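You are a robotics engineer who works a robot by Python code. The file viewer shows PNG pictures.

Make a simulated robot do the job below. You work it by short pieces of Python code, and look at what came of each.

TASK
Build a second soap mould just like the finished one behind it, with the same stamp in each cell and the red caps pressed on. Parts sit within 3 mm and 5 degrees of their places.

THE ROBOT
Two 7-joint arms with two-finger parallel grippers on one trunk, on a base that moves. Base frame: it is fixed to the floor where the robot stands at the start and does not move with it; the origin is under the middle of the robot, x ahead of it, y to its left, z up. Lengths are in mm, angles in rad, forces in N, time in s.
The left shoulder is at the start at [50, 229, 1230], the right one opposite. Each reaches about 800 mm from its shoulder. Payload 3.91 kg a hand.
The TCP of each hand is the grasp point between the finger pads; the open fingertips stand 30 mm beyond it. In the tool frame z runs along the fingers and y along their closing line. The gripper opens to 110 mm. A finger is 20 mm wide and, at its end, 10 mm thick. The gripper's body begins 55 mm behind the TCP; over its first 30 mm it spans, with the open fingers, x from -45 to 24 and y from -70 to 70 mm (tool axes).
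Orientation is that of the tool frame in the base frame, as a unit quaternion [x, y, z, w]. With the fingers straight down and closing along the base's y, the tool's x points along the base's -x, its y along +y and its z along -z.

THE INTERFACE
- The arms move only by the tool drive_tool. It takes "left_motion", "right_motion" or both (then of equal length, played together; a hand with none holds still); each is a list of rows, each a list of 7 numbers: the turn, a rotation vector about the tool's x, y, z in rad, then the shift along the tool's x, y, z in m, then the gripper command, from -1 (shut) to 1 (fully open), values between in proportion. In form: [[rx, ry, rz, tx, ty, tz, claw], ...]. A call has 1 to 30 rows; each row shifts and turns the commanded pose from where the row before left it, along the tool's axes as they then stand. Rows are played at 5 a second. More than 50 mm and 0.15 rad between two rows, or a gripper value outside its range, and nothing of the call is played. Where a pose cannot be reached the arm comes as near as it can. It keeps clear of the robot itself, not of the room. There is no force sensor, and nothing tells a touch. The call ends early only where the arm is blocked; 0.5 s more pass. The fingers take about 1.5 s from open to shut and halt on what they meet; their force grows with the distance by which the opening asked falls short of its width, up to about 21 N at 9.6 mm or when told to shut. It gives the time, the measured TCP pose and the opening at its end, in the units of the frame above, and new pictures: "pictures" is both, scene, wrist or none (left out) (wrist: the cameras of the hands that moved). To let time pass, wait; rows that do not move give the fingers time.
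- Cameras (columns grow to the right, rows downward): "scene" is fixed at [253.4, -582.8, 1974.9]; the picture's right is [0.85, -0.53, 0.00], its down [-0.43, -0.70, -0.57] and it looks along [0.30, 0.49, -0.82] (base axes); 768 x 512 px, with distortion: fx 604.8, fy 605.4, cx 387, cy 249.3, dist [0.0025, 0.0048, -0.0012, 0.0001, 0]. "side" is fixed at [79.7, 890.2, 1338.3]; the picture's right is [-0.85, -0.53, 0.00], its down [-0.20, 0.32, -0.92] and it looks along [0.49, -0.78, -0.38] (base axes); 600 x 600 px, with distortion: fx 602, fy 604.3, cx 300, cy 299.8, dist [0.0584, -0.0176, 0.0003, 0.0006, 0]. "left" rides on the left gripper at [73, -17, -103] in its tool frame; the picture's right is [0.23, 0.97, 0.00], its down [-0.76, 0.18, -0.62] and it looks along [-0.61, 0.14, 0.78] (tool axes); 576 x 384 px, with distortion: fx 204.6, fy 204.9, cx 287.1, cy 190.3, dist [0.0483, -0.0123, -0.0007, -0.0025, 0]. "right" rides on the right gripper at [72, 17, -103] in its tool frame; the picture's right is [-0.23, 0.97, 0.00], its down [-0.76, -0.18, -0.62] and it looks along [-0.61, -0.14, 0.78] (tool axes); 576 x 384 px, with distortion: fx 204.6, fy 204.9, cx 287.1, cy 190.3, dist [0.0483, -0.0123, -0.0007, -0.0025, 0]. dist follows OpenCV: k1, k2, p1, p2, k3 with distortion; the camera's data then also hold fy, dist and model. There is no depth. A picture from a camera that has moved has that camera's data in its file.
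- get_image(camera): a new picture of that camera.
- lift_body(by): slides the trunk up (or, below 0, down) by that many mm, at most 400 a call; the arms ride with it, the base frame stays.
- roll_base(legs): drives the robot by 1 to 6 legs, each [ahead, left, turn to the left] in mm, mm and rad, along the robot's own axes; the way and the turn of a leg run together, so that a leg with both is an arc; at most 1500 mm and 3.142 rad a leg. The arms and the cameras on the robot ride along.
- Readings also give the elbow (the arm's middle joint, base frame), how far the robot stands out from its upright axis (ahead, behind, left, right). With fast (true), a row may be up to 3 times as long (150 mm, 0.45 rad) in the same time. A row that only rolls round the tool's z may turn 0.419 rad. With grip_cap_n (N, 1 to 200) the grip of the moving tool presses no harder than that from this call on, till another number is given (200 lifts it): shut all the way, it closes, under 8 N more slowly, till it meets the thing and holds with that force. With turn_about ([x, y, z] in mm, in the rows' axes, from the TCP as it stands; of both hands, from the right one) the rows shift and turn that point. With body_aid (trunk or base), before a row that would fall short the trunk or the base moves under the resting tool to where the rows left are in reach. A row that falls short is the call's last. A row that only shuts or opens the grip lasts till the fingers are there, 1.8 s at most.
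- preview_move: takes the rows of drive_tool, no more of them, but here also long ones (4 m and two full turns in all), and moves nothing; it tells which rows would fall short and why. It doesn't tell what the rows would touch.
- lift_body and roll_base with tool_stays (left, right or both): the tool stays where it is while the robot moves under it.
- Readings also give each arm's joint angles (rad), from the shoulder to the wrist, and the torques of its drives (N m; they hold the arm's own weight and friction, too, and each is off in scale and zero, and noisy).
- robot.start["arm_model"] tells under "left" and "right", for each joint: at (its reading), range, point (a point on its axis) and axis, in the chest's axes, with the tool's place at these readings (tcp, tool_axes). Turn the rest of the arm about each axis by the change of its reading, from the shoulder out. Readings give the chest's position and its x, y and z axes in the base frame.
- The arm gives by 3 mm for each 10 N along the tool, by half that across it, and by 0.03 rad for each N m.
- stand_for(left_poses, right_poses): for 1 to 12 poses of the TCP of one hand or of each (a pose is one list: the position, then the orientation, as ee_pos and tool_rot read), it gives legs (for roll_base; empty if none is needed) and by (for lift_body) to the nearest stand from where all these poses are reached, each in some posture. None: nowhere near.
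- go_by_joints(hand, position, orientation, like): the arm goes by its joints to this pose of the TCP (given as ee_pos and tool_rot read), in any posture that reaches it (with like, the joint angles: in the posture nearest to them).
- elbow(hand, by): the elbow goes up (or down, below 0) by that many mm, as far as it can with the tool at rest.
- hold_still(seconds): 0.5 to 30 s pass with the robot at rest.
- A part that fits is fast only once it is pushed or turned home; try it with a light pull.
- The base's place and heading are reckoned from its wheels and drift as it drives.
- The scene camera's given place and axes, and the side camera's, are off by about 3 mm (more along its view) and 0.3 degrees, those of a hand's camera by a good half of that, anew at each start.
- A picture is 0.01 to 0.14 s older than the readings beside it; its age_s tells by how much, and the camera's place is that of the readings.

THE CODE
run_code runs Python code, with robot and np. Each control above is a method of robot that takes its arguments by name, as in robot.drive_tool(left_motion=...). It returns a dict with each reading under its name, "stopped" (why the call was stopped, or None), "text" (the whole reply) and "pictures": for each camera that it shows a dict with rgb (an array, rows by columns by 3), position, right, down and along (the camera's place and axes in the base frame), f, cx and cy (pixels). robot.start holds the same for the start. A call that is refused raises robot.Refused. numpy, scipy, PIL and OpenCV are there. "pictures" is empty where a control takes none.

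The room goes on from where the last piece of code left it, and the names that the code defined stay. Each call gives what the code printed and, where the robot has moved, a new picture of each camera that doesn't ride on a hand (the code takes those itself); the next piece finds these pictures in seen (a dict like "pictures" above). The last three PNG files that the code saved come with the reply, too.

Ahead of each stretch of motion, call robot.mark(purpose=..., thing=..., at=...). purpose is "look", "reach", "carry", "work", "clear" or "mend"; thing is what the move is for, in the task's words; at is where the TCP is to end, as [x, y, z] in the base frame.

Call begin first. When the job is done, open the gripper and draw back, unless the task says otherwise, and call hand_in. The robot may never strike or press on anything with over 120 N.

Request:
begin()

```text
The code runs in /workdir/runs/start0.
time_s: 0.0
left_ee_pos: [389.7, 151.2, 1165.1]
left_tool_rot: [-0.001, 1.0, 0.0, 0.0]
left_width: 110.1
left_joint angles: [2.011, 0.749, -1.674, 1.976, -1.199, 1.627, -1.918]
left_joint torques: [8.71, 0.54, 7.09, -2.12, 0.02, -0.14, -0.13]
left_elbow: [267.4, 427.6, 1330.6]
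right_ee_pos: [248.0, -405.5, 1176.1]
right_tool_rot: [0.0, 1.0, 0.0, 0.0]
right_width: 110.0
right_joint angles: [0.942, 1.941, -0.548, 2.258, -1.129, 1.749, -2.672]
right_joint torques: [1.29, 6.12, 4.31, -2.5, -0.02, 0.04, -0.02]
right_elbow: [-22.4, -520.2, 1301.4]
trunk travel left (down, up): [-450.0, 53.0]
robot x, y, heading: [1.5, 0.7, -0.002]
stands out: [434.0, 295.0, 487.0, 591.0]
chest position: [1.1, 0.2, 1229.9]
chest axes: [[1.0, 0.0, 0.0], [0.0, 1.0, 0.0], [0.0, 0.0, 1.0]]
at 0 s; pictures: scene, side
```

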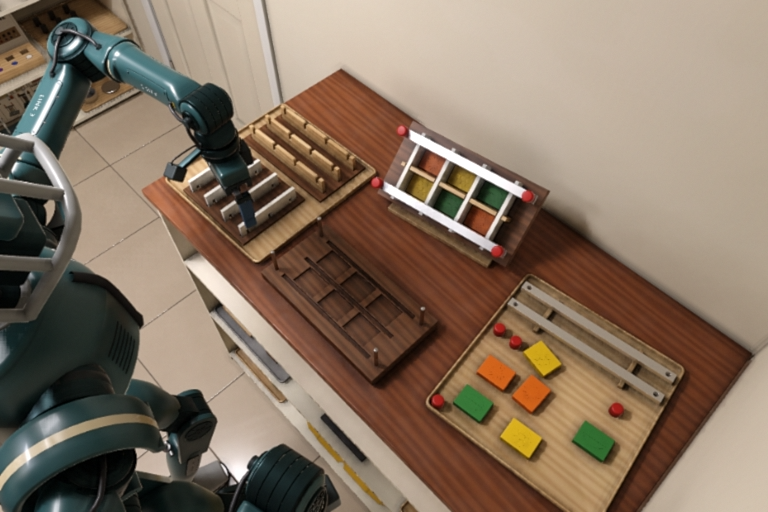

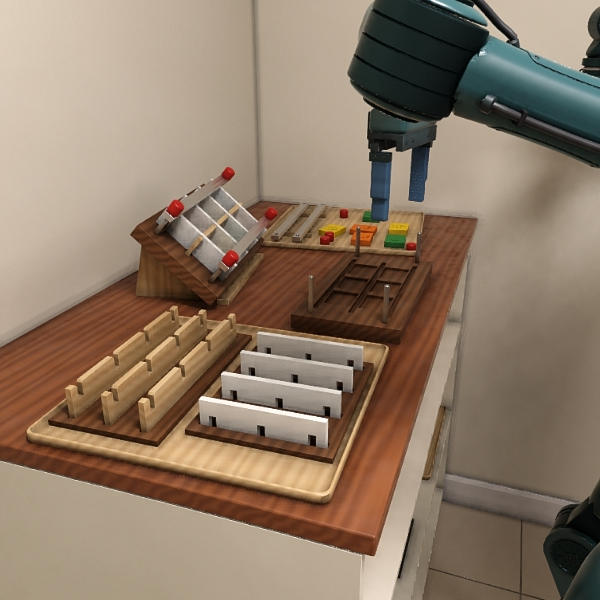

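```python
import numpy as np, cv2, json
from PIL import Image
print(robot.start.keys())
for k,v in robot.start.items():
    if k not in ('pictures','text'): print(k, v)
P={}
for c in ['scene','side','left','right']:
    r=robot.get_image(camera=c)
    P[c]=r['pictures'][c]
    print(c,{k:v for k,v in P[c].items() if k!='rgb'})
def save(im,name,box=None,s=1):
    a=im['rgb'] if isinstance(im,dict) else im
    if box: a=a[box[1]:box[3],box[0]:box[2]]
    a=cv2.resize(np.ascontiguousarray(a),None,fx=s,fy=s,interpolation=cv2.INTER_CUBIC)
    Image.fromarray(a).save(name)
save(P['scene'],'a.png',(350,100,570,290),5)
save(P['left'],'b.png',None,2)
save(P['right'],'c.png',None,2)
```

```text
dict_keys(['stopped', 'text', 'time_s', 'left_ee_pos', 'left_tool_rot', 'left_width', 'left_joint angles', 'left_joint torques', 'left_elbow', 'right_ee_pos', 'right_tool_rot', 'right_width', 'right_joint angles', 'right_joint torques', 'right_elbow', 'trunk travel left (down, up)', 'robot x, y, heading', 'stands out', 'chest position', 'chest axes', 'pictures', 'arm_model'])
stopped None
time_s 0.0
left_ee_pos [389.7, 151.2, 1165.1]
left_tool_rot [-0.001, 1.0, 0.0, 0.0]
left_width 110.1
left_joint angles [2.011, 0.749, -1.674, 1.976, -1.199, 1.627, -1.918]
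left_joint torques [8.71, 0.54, 7.09, -2.12, 0.02, -0.14, -0.13]
left_elbow [267.4, 427.6, 1330.6]
right_ee_pos [248.0, -405.5, 1176.1]
right_tool_rot [0.0, 1.0, 0.0, 0.0]
right_width 110.0
right_joint angles [0.942, 1.941, -0.548, 2.258, -1.129, 1.749, -2.672]
right_joint torques [1.29, 6.12, 4.31, -2.5, -0.02, 0.04, -0.02]
right_elbow [-22.4, -520.2, 1301.4]
trunk travel left (down, up) [-450.0, 53.0]
robot x, y, heading [1.5, 0.7, -0.002]
stands out [434.0, 295.0, 487.0, 591.0]
chest position [1.1, 0.2, 1229.9]
chest axes [[1.0, 0.0, 0.0], [0.0, 1.0, 0.0], [0.0, 0.0, 1.0]]
arm_model {'left': {'at': [2.00992, 0.7491, -1.67307, 1.97641, -1.19869, 1.627, -1.91847], 'range': [[-1.15192, 2.96706], [-0.40143, 2.56563], [-2.56563, 2.56563], [0.03491, 2.51327], [-2.86234, 2.86234], [-2.00713, 2.00713], [-3.00197, 3.00197]], 'point': [[50.0, 164.6, 0.0], [50.0, 229.0, 0.0], [111.6, 292.3, 29.0], [268.6, 425.5, 100.4], [318.8, 342.2, 113.2], [388.5, 150.9, 124.8], [388.5, 150.8, 69.8]], 'axis': [[0.0, -1.0, 0.0], [-0.4252, 0.0, 0.9051], [-0.6628, -0.6809, -0.3114], [0.3601, 0.0747, -0.9299], [-0.3417, 0.9381, -0.057], [0.9396, 0.3423, 0.0004], [-0.0007, 0.0006, 1.0]], 'slides': [False, False, False, False, False, False, False], 'tcp': [388.6, 150.8, -65.2], 'tool_axes': [[-1.0, -0.0017, -0.0007], [-0.0017, 1.0, -0.0006], [0.0007, -0.0006, -1.0]]}, 'right': {'at': [0.94248, 1.94046, -0.54873, 2.25793, -1.12905, 1.74969, -2.6714], 'range': [[-1.15192, 2.96706], [-0.40143, 2.56563], [-2.56563, 2.56563], [0.03491, 2.51327], [-2.86234, 2.86234], [-2.00713, 2.00713], [-3.00197, 3.00197]], 'point': [[50.0, -164.6, 0.0], [50.0, -229.0, 0.0], [22.8, -315.7, 19.7], [-22.7, -521.8, 73.9], [68.4, -495.8, 99.4], [247.3, -404.9, 135.7], [247.3, -404.9, 80.7]], 'axis': [[0.0, -1.0, 0.0], [-0.5878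, 0.0, -0.809], [-0.2923, -0.9325, 0.2123], [-0.3371, 0.3082, 0.8896], [0.8773, 0.4458, 0.178], [-0.453, 0.8915, -0.0001], [0.0001, 0.0, -1.0]], 'slides': [False, False, False, False, False, False, False], 'tcp': [247.3, -404.9, -54.3], 'tool_axes': [[-1.0, 0.0001, -0.0001], [0.0001, 1.0, 0.0], [0.0001, 0.0, -1.0]]}}
scene {'position': array([ 253.4, -582.8, 1974.9]), 'right': array([ 0.8503, -0.5263,  0.    ]), 'down': array([-0.4309, -0.6961, -0.5742]), 'along': array([ 0.3022,  0.4882, -0.8187]), 'f': 604.8, 'cx': 387.0, 'cy': 249.3, 'fy': 605.4, 'dist': array([ 0.0025,  0.0048, -0.0012,  0.0001,  0.    ]), 'model': 'radial', 'age_s': 0.093}
side {'position': array([  79.7,  890.2, 1338.3]), 'right': array([-0.8458, -0.5335,  0.    ]), 'down': array([-0.2044,  0.324 , -0.9237]), 'along': array([ 0.4927, -0.7813, -0.3831]), 'f': 602.0, 'cx': 300.0, 'cy': 299.8, 'fy': 604.3, 'dist': array([ 0.0584, -0.0176,  0.0003,  0.0006,  0.    ]), 'model': 'radial', 'age_s': 0.104}
left {'position': array([ 314. ,  133.9, 1266.2]), 'right': array([-2.293e-01,  9.734e-01,  7.000e-04]), 'down': array([0.7611, 0.1789, 0.6235]), 'along': array([ 0.6068,  0.1435, -0.7818]), 'f': 204.6, 'cx': 287.1, 'cy': 190.3, 'fy': 204.9, 'dist': array([ 0.0483, -0.0123, -0.0007, -0.0025,  0.    ]), 'model': 'radial', 'age_s': 0.015}
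right {'position': array([ 174.8, -387.2, 1280. ]), 'right': array([ 0.2279,  0.9737, -0.0011]), 'down': array([ 0.7614, -0.1774,  0.6236]), 'along': array([ 0.607 , -0.143 , -0.7817]), 'f': 204.6, 'cx': 287.1, 'cy': 190.3, 'fy': 204.9, 'dist': array([ 0.0483, -0.0123, -0.0007, -0.0025,  0.    ]), 'model': 'radial', 'age_s': 0.044}
at 0 s; pictures: a.png, b.png, c.png
```

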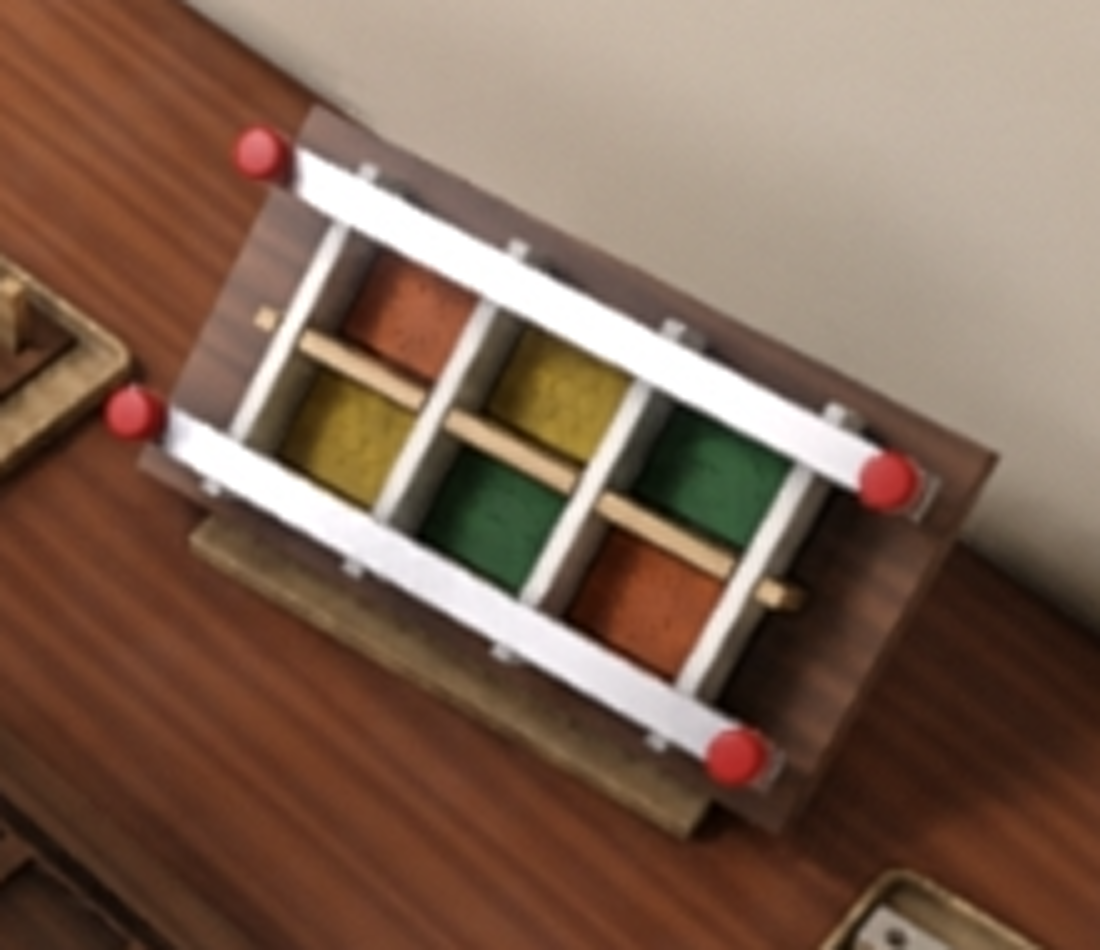

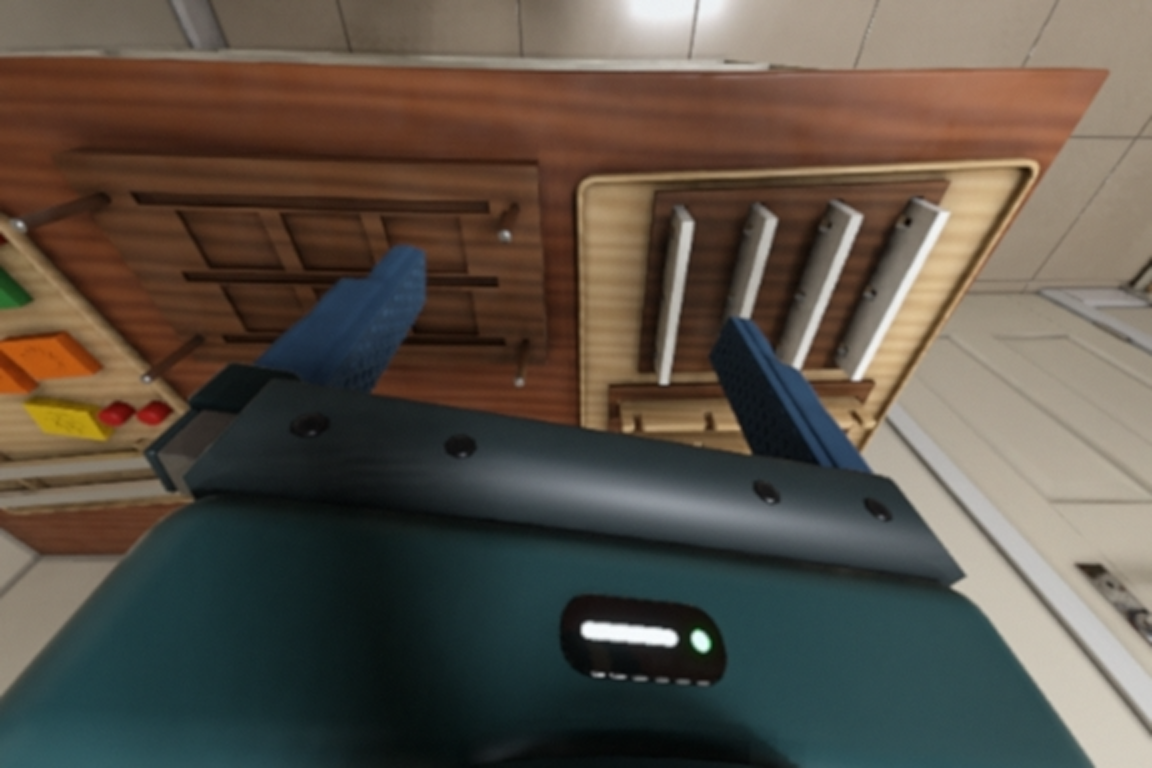

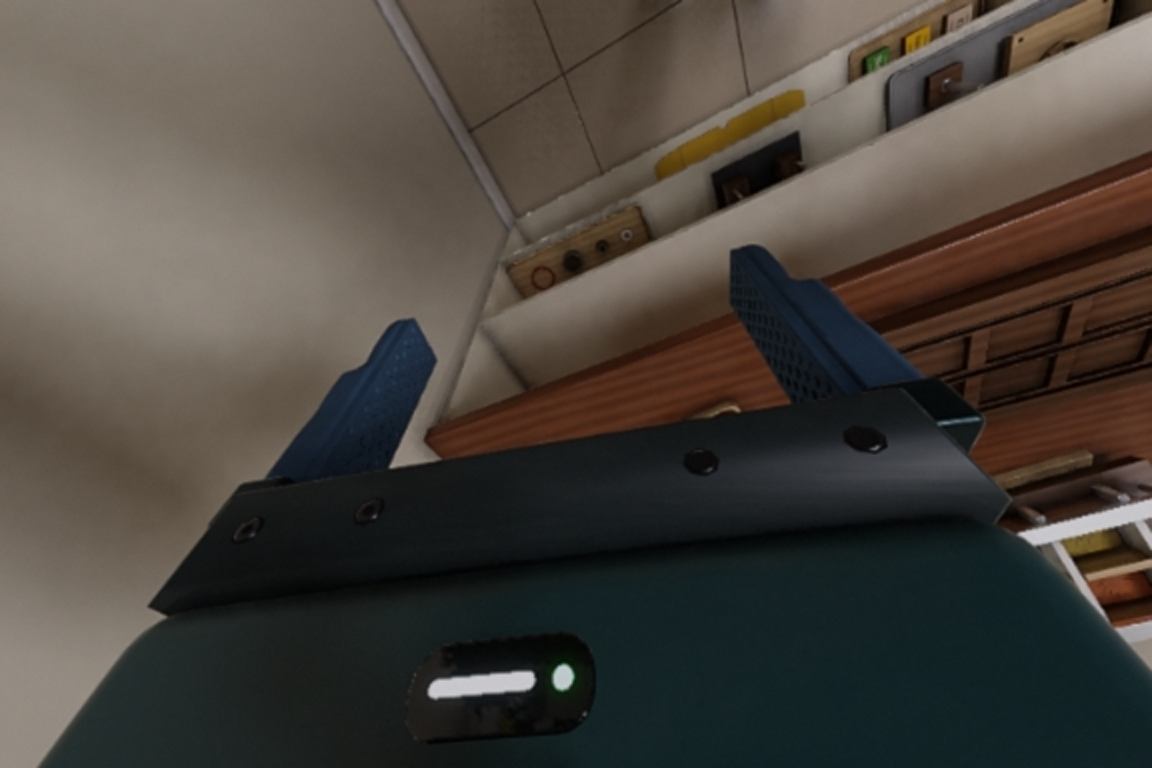

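```python
save(P['scene'],'a.png',(250,200,460,400),5)
save(P['scene'],'b.png',(410,260,700,512),4)
save(P['scene'],'c.png',(150,90,390,280),5)
```

```text
at 0 s; pictures: a.png, b.png, c.png
```

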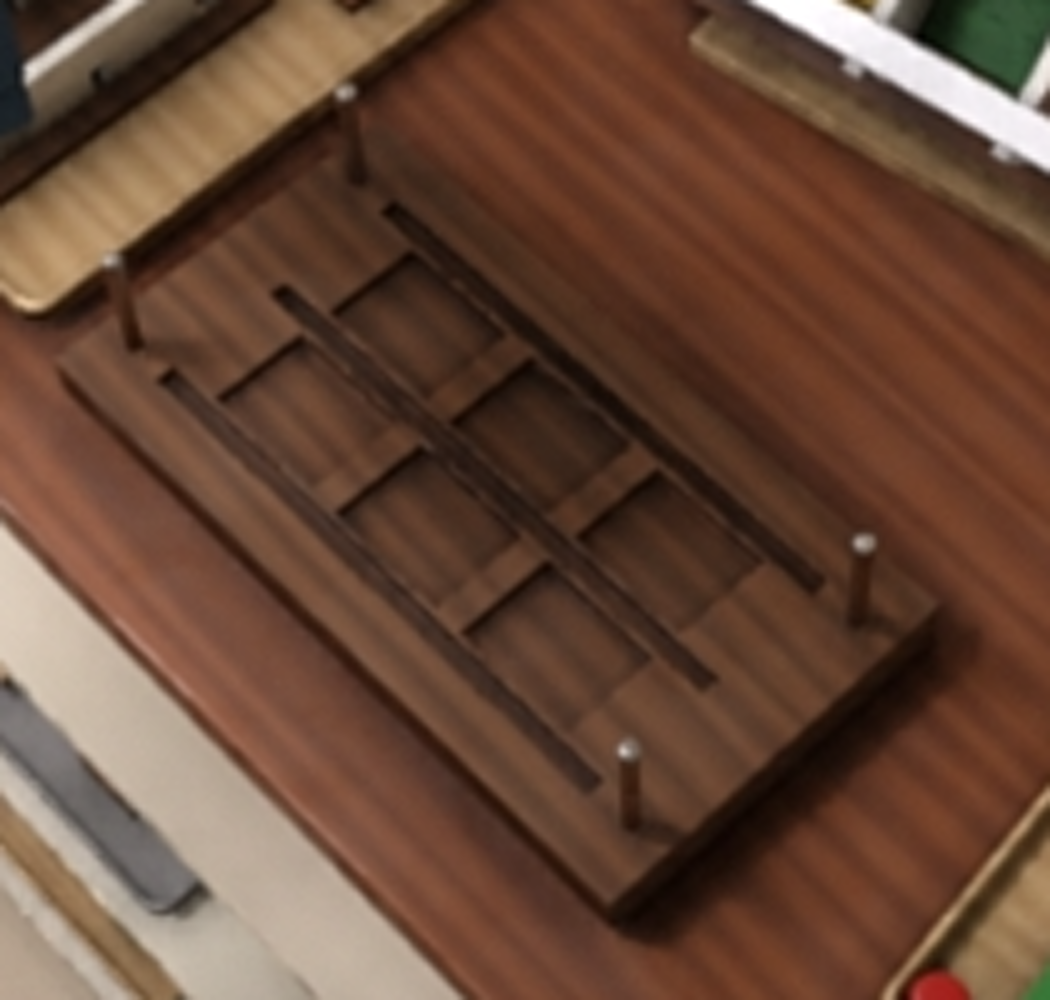

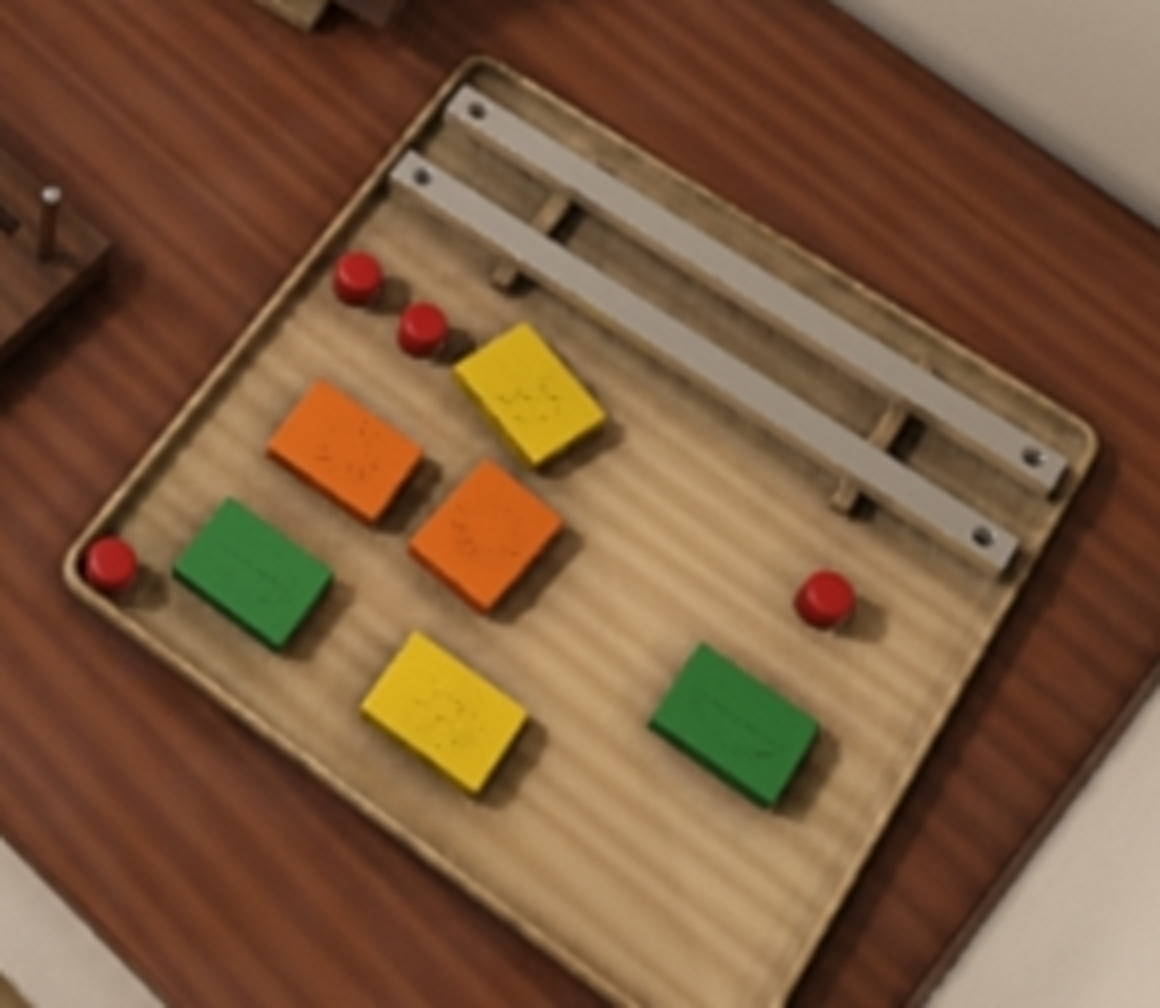

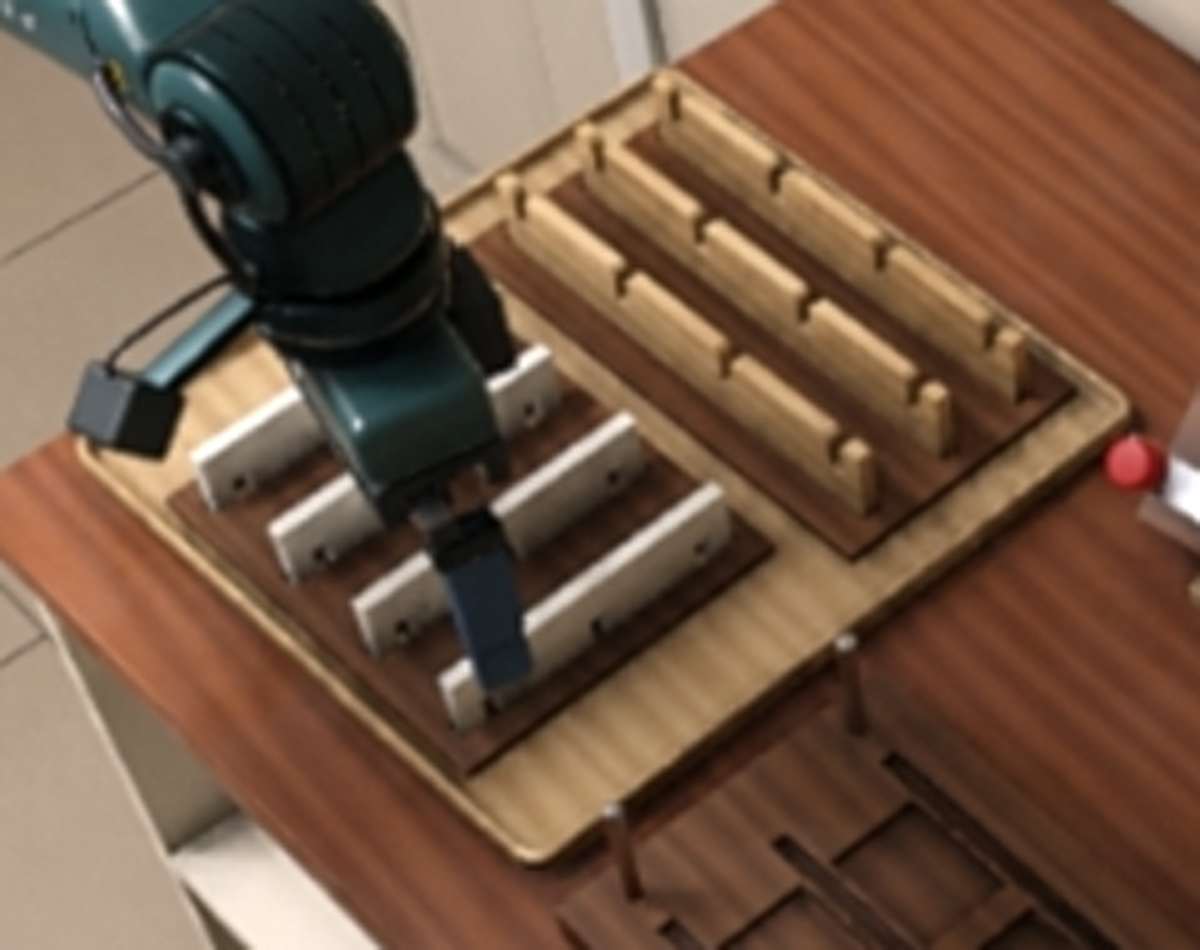

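```python
save(P['side'],'a.png',(120,150,300,320),6)
save(P['side'],'b.png',(250,190,450,360),6)
save(P['side'],'c.png',(15,290,400,510),3.2)
```

```text
at 0 s; pictures: a.png, b.png, c.png
```

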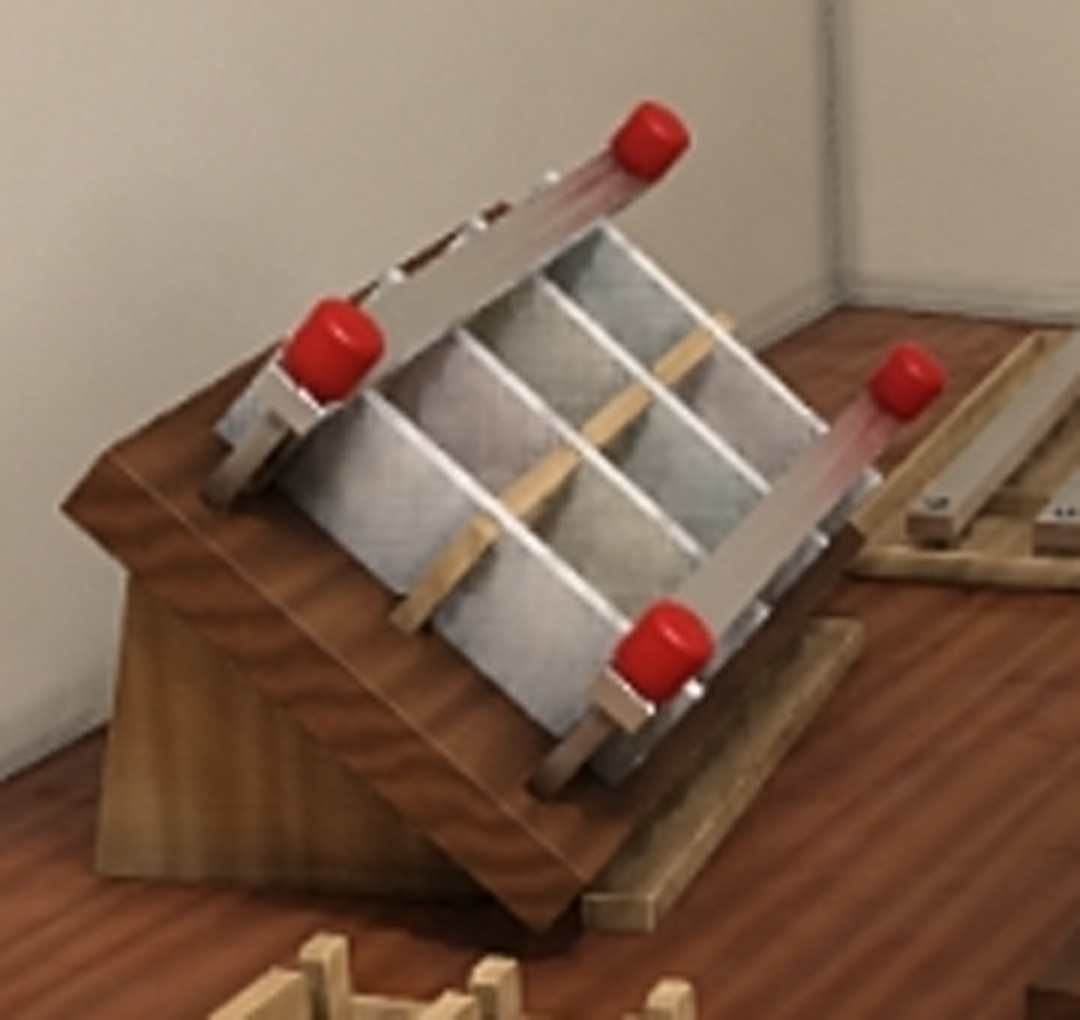

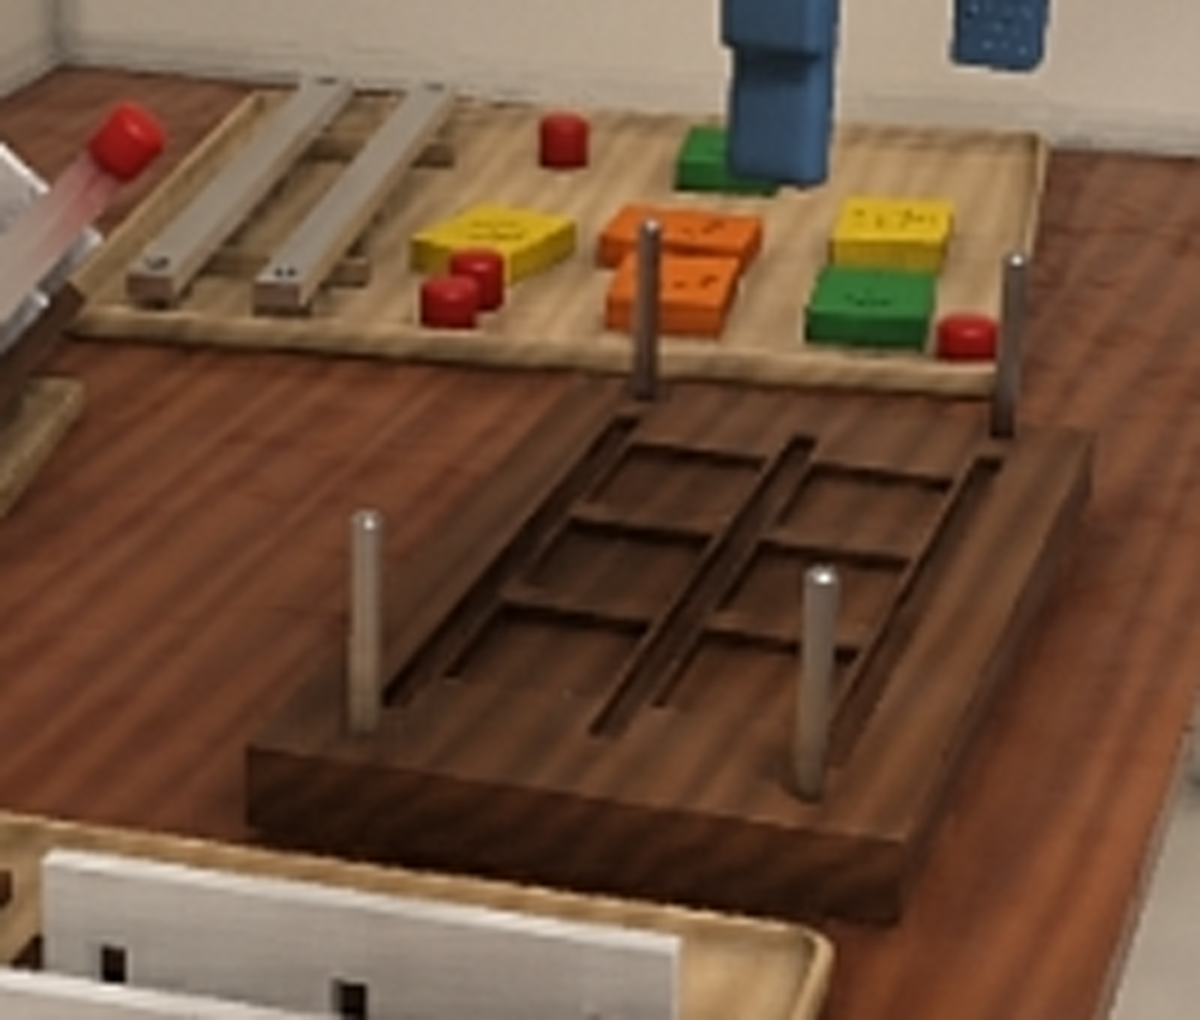

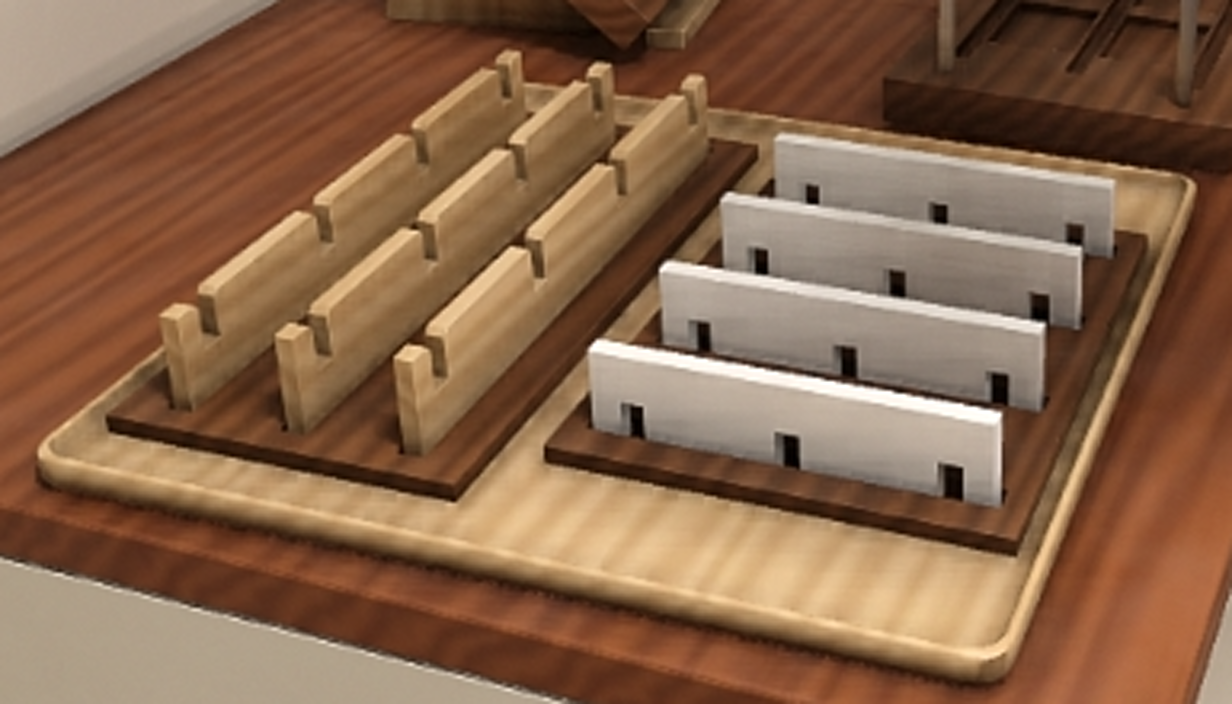

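```python
from scipy.spatial.transform import Rotation as Rot
from scipy.optimize import least_squares
def Kd(c): return np.array([[c['f'],0,c['cx']],[0,c['fy'],c['cy']],[0,0,1.]]), np.array(c['dist'],float)
def Rc(c):
    M=np.array([c['right'],c['down'],c['along']],float)
    u,_,vt=np.linalg.svd(M); return u@vt
def proj(c,X):
    X=np.atleast_2d(np.array(X,float)); K,d=Kd(c)
    Y=(X-c['position'])@Rc(c).T
    x=Y[:,0]/Y[:,2]; y=Y[:,1]/Y[:,2]; r2=x*x+y*y
    k=1+d[0]*r2+d[1]*r2**2+d[4]*r2**3
    xd=x*k+2*d[2]*x*y+d[3]*(r2+2*x*x); yd=y*k+d[2]*(r2+2*y*y)+2*d[3]*x*y
    return np.stack([K[0,0]*xd+K[0,2],K[1,1]*yd+K[1,2]],1)
def ray(c,p):
    K,d=Kd(c)
    n=cv2.undistortPointsIter(np.array([[p]],float),K,d,None,None,(cv2.TERM_CRITERIA_COUNT|cv2.TERM_CRITERIA_EPS,100,1e-9))[0,0]
    v=Rc(c).T@np.array([n[0],n[1],1.]); return np.array(c['position'],float),v/np.linalg.norm(v)
def onz(c,p,z):
    o,v=ray(c,p); return o+v*(z-o[2])/v[2]
def tri(obs):
    A=np.zeros((3,3));b=np.zeros(3)
    for c,p in obs:
        o,v=ray(c,p);M=np.eye(3)-np.outer(v,v);A+=M;b+=M@o
    X=np.linalg.solve(A,b)
    X=least_squares(lambda X:np.concatenate([proj(c,X)[0]-p for c,p in obs]),X).x
    return X,[np.round(proj(c,X)[0]-p,1) for c,p in obs]
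def U(p,org,s): return np.array(org)+(np.array(p,float)+.5)/s-.5
np.set_printoptions(precision=2,suppress=True,linewidth=160)
S,D,L0=P['scene'],P['side'],P['left']
sc=lambda p:U(p,(250,200),5); sd=lambda p:U(p,(250,190),6); lf=lambda p:U(p,(0,0),2)
pts={'postFL':[(346,92),(367,518),(519,381)],'postNL':[(113,260),(821,574),(505,234)],'postFR':[(864,543),(650,226),(147,377)],'postNR':[(628,749),(1017,259),(20,224)],
'pbFL':[(358,180),(363,728),(524,343)],'pbNL':[(135,345),(808,795),(513,208)],'pbFR':[(857,621),(646,397),(199,340)],'pbNR':[(631,825),(1002,433),(103,201)],
'cNL':[(58,360),(908,842),(538,164)],'cNR':[(612,905),(1095,432),(58,152)],'cFR':[(940,603),(580,378),None],'cFL':[(380,120),(247,745),(548,360)]}
for k,(a,b,c) in pts.items():
    print(k,*tri([(S,sc(a)),(D,sd(b))]), '|',*(tri([(S,sc(a)),(D,sd(b)),(L0,lf(c))]) if c else []))
save(P['left'],'a.png',(0,60,290,220),4.5)
save(P['left'],'b.png',(280,60,540,240),4.5)
```

```text
postFL [ 535.84  132.3  1010.79] [array([ 0.9, -1.3]), array([1.1, 0.6])] | [ 532.24  135.92 1008.41] [array([-1.4, -1.1]), array([1.8, 3.2]), array([-1.7,  3.6])]
postNL [ 419.24  105.96 1010.96] [array([ 0.8, -1. ]), array([0.9, 0.4])] | [ 414.4   110.65 1009.58] [array([-2.3, -1.2]), array([2.5, 2.9]), array([-1.8,  3.3])]
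postFR [ 597.88 -152.13 1011.35] [array([ 0.9, -1.3]), array([1.5, 0.8])] | [ 596.97 -147.87 1004.3 ] [array([-1. , -0.9]), array([0.8, 4.9]), array([-1.9,  3. ])]
postNR [ 481.16 -178.2  1012.26] [array([ 0.7, -0.9]), array([1.1, 0.5])] | [ 479.81 -172.93 1004.75] [array([-1.4, -0.9]), array([0.4, 5.1]), array([-1.9,  2.4])]
pbFL [536.03 132.62 951.18] [array([ 1.1, -1.5]), array([1.2, 0.7])] | [533.28 134.93 949.85] [array([-0.5, -1.4]), array([2. , 2.3]), array([-1.3,  2.8])]
pbNL [419.04 106.32 950.57] [array([ 0.9, -1. ]), array([0.9, 0.4])] | [415.73 109.29 950.09] [array([-1.2, -1.2]), array([2.1, 1.9]), array([-1.4,  2.4])]
pbFR [ 597.55 -152.83  952.34] [array([ 0.8, -1.1]), array([1.3, 0.7])] | [ 597.32 -148.77  947.42] [array([-0.6, -1.5]), array([0.4, 3.6]), array([-2. ,  1.6])]
pbNR [ 481.17 -179.65  953.11] [array([ 1. , -1.2]), array([1.5, 0.7])] | [ 481.35 -174.46  947.35] [array([-0.3, -2.1]), array([0.2, 4.2]), array([-2.1,  1. ])]
cNL [388.11 116.08 949.49] [array([ 0.4, -0.4]), array([0.4, 0.2])] | [383.58 121.35 949.64] [array([-2.8, -1.3]), array([1.8, 2.1]), array([-2.2,  2.7])]
cNR [ 458.85 -202.22  951.38] [array([ 0.7, -0.8]), array([1.1, 0.4])] | [ 457.49 -195.42  942.57] [array([-1.7, -1.5]), array([0.1, 5.8]), array([-2.9,  2.6])]
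cFR [ 628.62 -162.81  951.14] [array([ 0.6, -0.9]), array([1. , 0.6])] |
cFL [558.43 156.06 950.01] [array([ 0.8, -1.2]), array([0.9, 0.5])] | [553.94 159.66 947.85] [array([-1.8, -0.8]), array([2. , 3.2]), array([-2.2,  4.7])]
at 0 s; pictures: a.png, b.png
```

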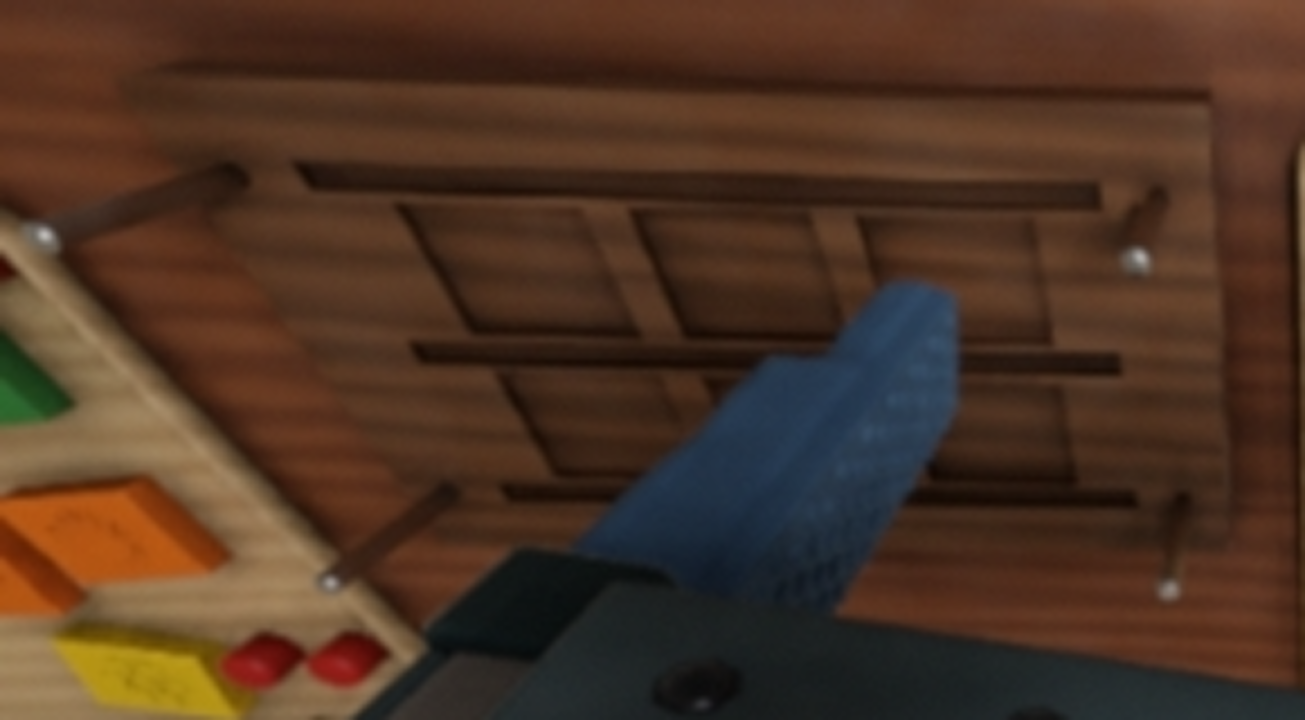

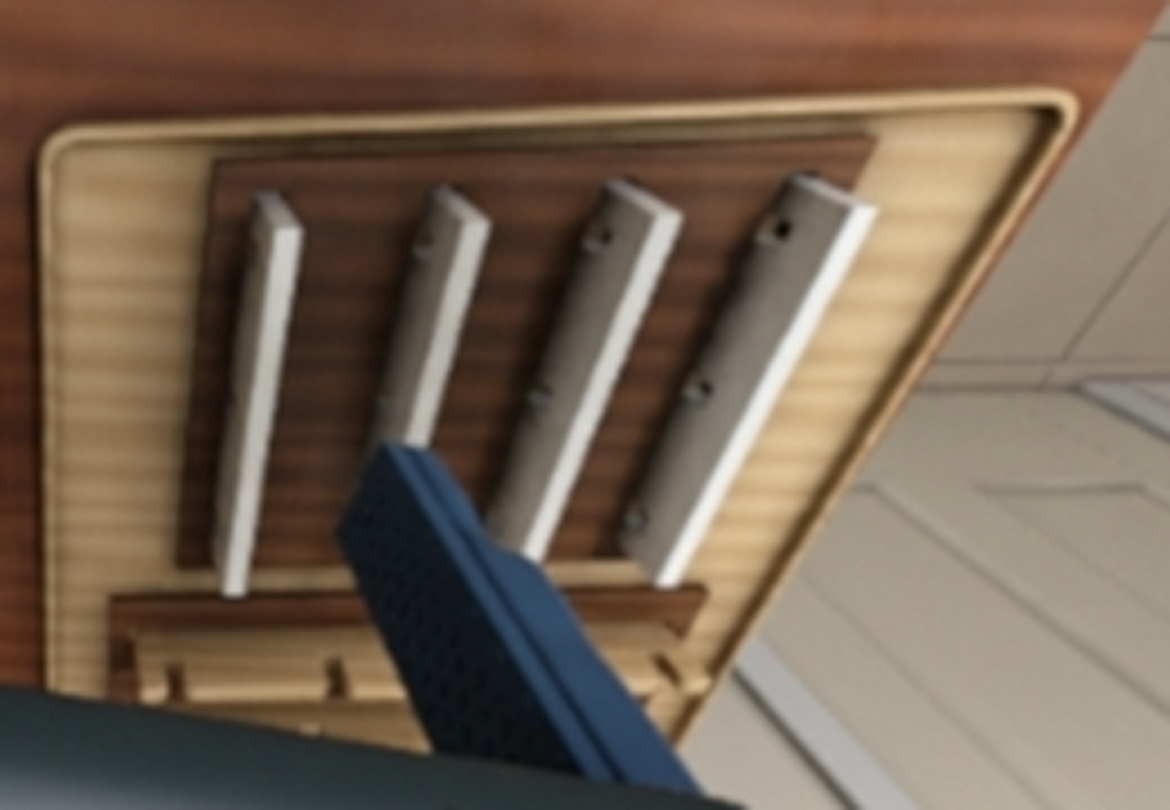

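```python
sb=lambda p:U(p,(410,260),4); s3=lambda p:U(p,(150,90),5); d3=lambda p:U(p,(15,290),3.2)
def T(n,a,b): 
    X,r=tri([(S,a),(D,b)]); print(n,X,r); return X
T('capA',sb((358,271)),sd((450,283)));T('capB',sb((423,321)),sd((477,258)));T('capC',sb((110,558)),sd((968,321)));T('capD',sb((826,592)),sd((564,121)))
T('bar1 hole L',sb((421,177)),sd((286,271)));T('bar2 hole L',sb((477,110)),sd((156,262)));T('bar1 hole R',sb((983,537)),sd((433,88)));T('bar2 hole R',sb((1033,457)),sd((325,80)))
T('green1 NL',sb((174,567)),sd((930,316)));T('green1 FL',sb((229,498)),sd((808,311)))
T('or1 NL',sb((267,446)),sd((724,308)));T('or1 FL',sb((319,381)),sd((608,299)))
T('y2 NR',sb((476,790)),sd((955,202)))
# long dividers top ends
T('L1 R',s3((858,445)),d3((693,76)));T('L2 R',s3((936,386)),d3((599,64)));T('L3 R',s3((1013,333)),d3((509,53)))
T('L1 L',s3((510,178)),d3((413,352)));T('L2 L',s3((588,128)),d3((293,330)));T('L3 L',s3((664,79)),d3((179,311)))
T('W1 far',s3((715,485)),d3((778,135)));T('W2 far',s3((626,415)),d3((724,196)));T('W3 far',s3((540,348)),d3((663,264)))
T('W1 near',s3((445,680)),d3((1113,181)));T('W2 near',s3((357,604)),d3((1080,246)));T('W3 near',s3((274,530)),d3((1045,324)));T('W4 near',s3((195,458)),d3((999,412)))
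T('rackW NR',s3((468,770)),d3((1146,236)));T('rackW NL',s3((165,498)),d3((1018,541)))
T('rackL NR',s3((851,553)),d3((757,146)))
T('table NL',np.array([142.5,190]),np.array([377,540.]))
T('table FR',np.array([751,354]),np.array([260,201.]))
print(onz(S,(343,68),925),onz(S,(445,511),925))
```

```text
capA [ 720.62 -236.15  950.62] [array([ 0.9, -1.5]), array([1.8, 1. ])]
capB [ 730.3  -272.98  949.79] [array([ 0.8, -1.3]), array([1.6, 1. ])]
capC [ 539.22 -292.16  951.74] [array([ 1. , -1.1]), array([1.6, 0.7])]
capD [ 796.88 -469.06  951.19] [array([ 0.9, -1.4]), array([2.1, 1.2])]
bar1 hole L [ 777.6  -211.96  952.18] [array([ 0.9, -1.5]), array([1.7, 1.1])]
bar2 hole L [ 825.6  -196.22  951.82] [array([ 0.9, -1.6]), array([1.8, 1.2])]
bar1 hole R [ 873.16 -487.14  952.  ] [array([ 0.8, -1.3]), array([2. , 1.3])]
bar2 hole R [ 920.28 -471.84  952.45] [array([ 0.8, -1.4]), array([2. , 1.4])]
green1 NL [ 561.71 -309.07  945.98] [array([ 0.7, -0.8]), array([1.1, 0.5])]
green1 FL [ 602.72 -294.99  944.34] [array([ 0.9, -1.1]), array([1.6, 0.8])]
or1 NL [ 632.05 -283.75  943.88] [array([ 0.7, -1. ]), array([1.3, 0.7])]
or1 FL [ 672.51 -270.13  943.87] [array([ 0.9, -1.2]), array([1.6, 0.9])]
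y2 NR [ 612.65 -455.07  946.95] [array([ 0.7, -0.8]), array([1.4, 0.6])]
L1 R [601.65 252.   976.35] [array([ 0.7, -1.2]), array([0.7, 0.5])]
L2 R [647.69 264.61 976.37] [array([ 0.6, -1.1]), array([0.7, 0.5])]
L3 R [693.83 275.88 975.38] [array([ 0.6, -1.3]), array([0.8, 0.6])]
L1 L [541.09 487.93 973.57] [array([ 0.4, -0.7]), array([0.3, 0.2])]
L2 L [587.72 500.23 973.77] [array([ 0.5, -1. ]), array([0.4, 0.3])]
L3 L [633.76 512.4  973.36] [array([ 0.4, -1. ]), array([0.4, 0.3])]
W1 far [540.   270.28 969.33] [array([ 0.8, -1.2]), array([0.8, 0.5])]
W2 far [525.25 328.76 968.89] [array([ 0.8, -1.4]), array([0.8, 0.5])]
W3 far [510.44 386.72 968.96] [array([ 1. , -1.6]), array([0.9, 0.6])]
W1 near [394.71 231.78 969.92] [array([ 0.6, -0.7]), array([0.6, 0.3])]
W2 near [380.07 289.25 970.03] [array([ 0.8, -1. ]), array([0.7, 0.3])]
W3 near [364.86 346.6  969.14] [array([ 0.6, -0.7]), array([0.4, 0.2])]
W4 near [351.16 404.3  968.74] [array([ 0.6, -0.7]), array([0.4, 0.2])]
rackW NR [388.23 210.07 935.82] [array([ 0.6, -0.7]), array([0.6, 0.2])]
rackW NL [333.48 421.67 934.61] [array([ 0.4, -0.5]), array([0.3, 0.1])]
rackL NR [582.46 230.22 936.53] [array([ 0.7, -1.1]), array([0.7, 0.5])]
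table NL [252.44 482.95 916.69] [array([-0.7,  0.7]), array([-0.4, -0.1])]
table FR [1102.43 -522.65  923.91] [array([ 0.7, -1.5]), array([2. , 1.5])]
[852.63 609.4  925.  ] [ 447.54 -448.44  925.  ]
at 0 s; pictures: none, as the robot has not moved
```

```python
save(P['scene'],'a.png',(0,230,420,512),3)
save(P['side'],'b.png',(380,300,600,600),3)
def Rdown(yaw):
    # yaw=0: tool x = -X, y=+Y, z=-Z
    return Rot.from_euler('z',yaw,degrees=True)*Rot.from_quat([0,1,0,0])
def pose(p,yaw): return list(map(float,p))+list(map(float,Rdown(yaw).as_quat()))
for nm,kw in {'farbar':dict(right_poses=[pose((873,-334,960),19+90)]),'farbar-':dict(right_poses=[pose((873,-334,960),19-90)]),
 'all right':dict(right_poses=[pose((873,-334,960),19+90),pose((450,-36,1000),12+90),pose((566,-10,1000),12+90),pose((797,-469,960),12+90),pose((419,106,1020),12)]),
 'left':dict(left_poses=[pose((664,394,970),14-90),pose((450,-36,1000),12-90),pose((566,-10,1000),12-90),pose((424,423,970),14)])}.items():
    r=robot.stand_for(**kw); print(nm,r['text'])
```

```text
farbar legs: [[75.0, -225.0, 0.0], [0.0, 0.0, 1.047]]
by: -100.0
farbar- legs: [[75.0, -225.0, 0.0], [0.0, 0.0, 1.047]]
by: -100.0
all right legs: [[75.0, -225.0, 0.0], [0.0, 0.0, 1.047]]
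by: -100.0
left legs: [[0.0, 75.0, 0.0], [0.0, 0.0, -0.524]]
by: 0.0
at 0 s; pictures: scene, side, a.png, b.png
```

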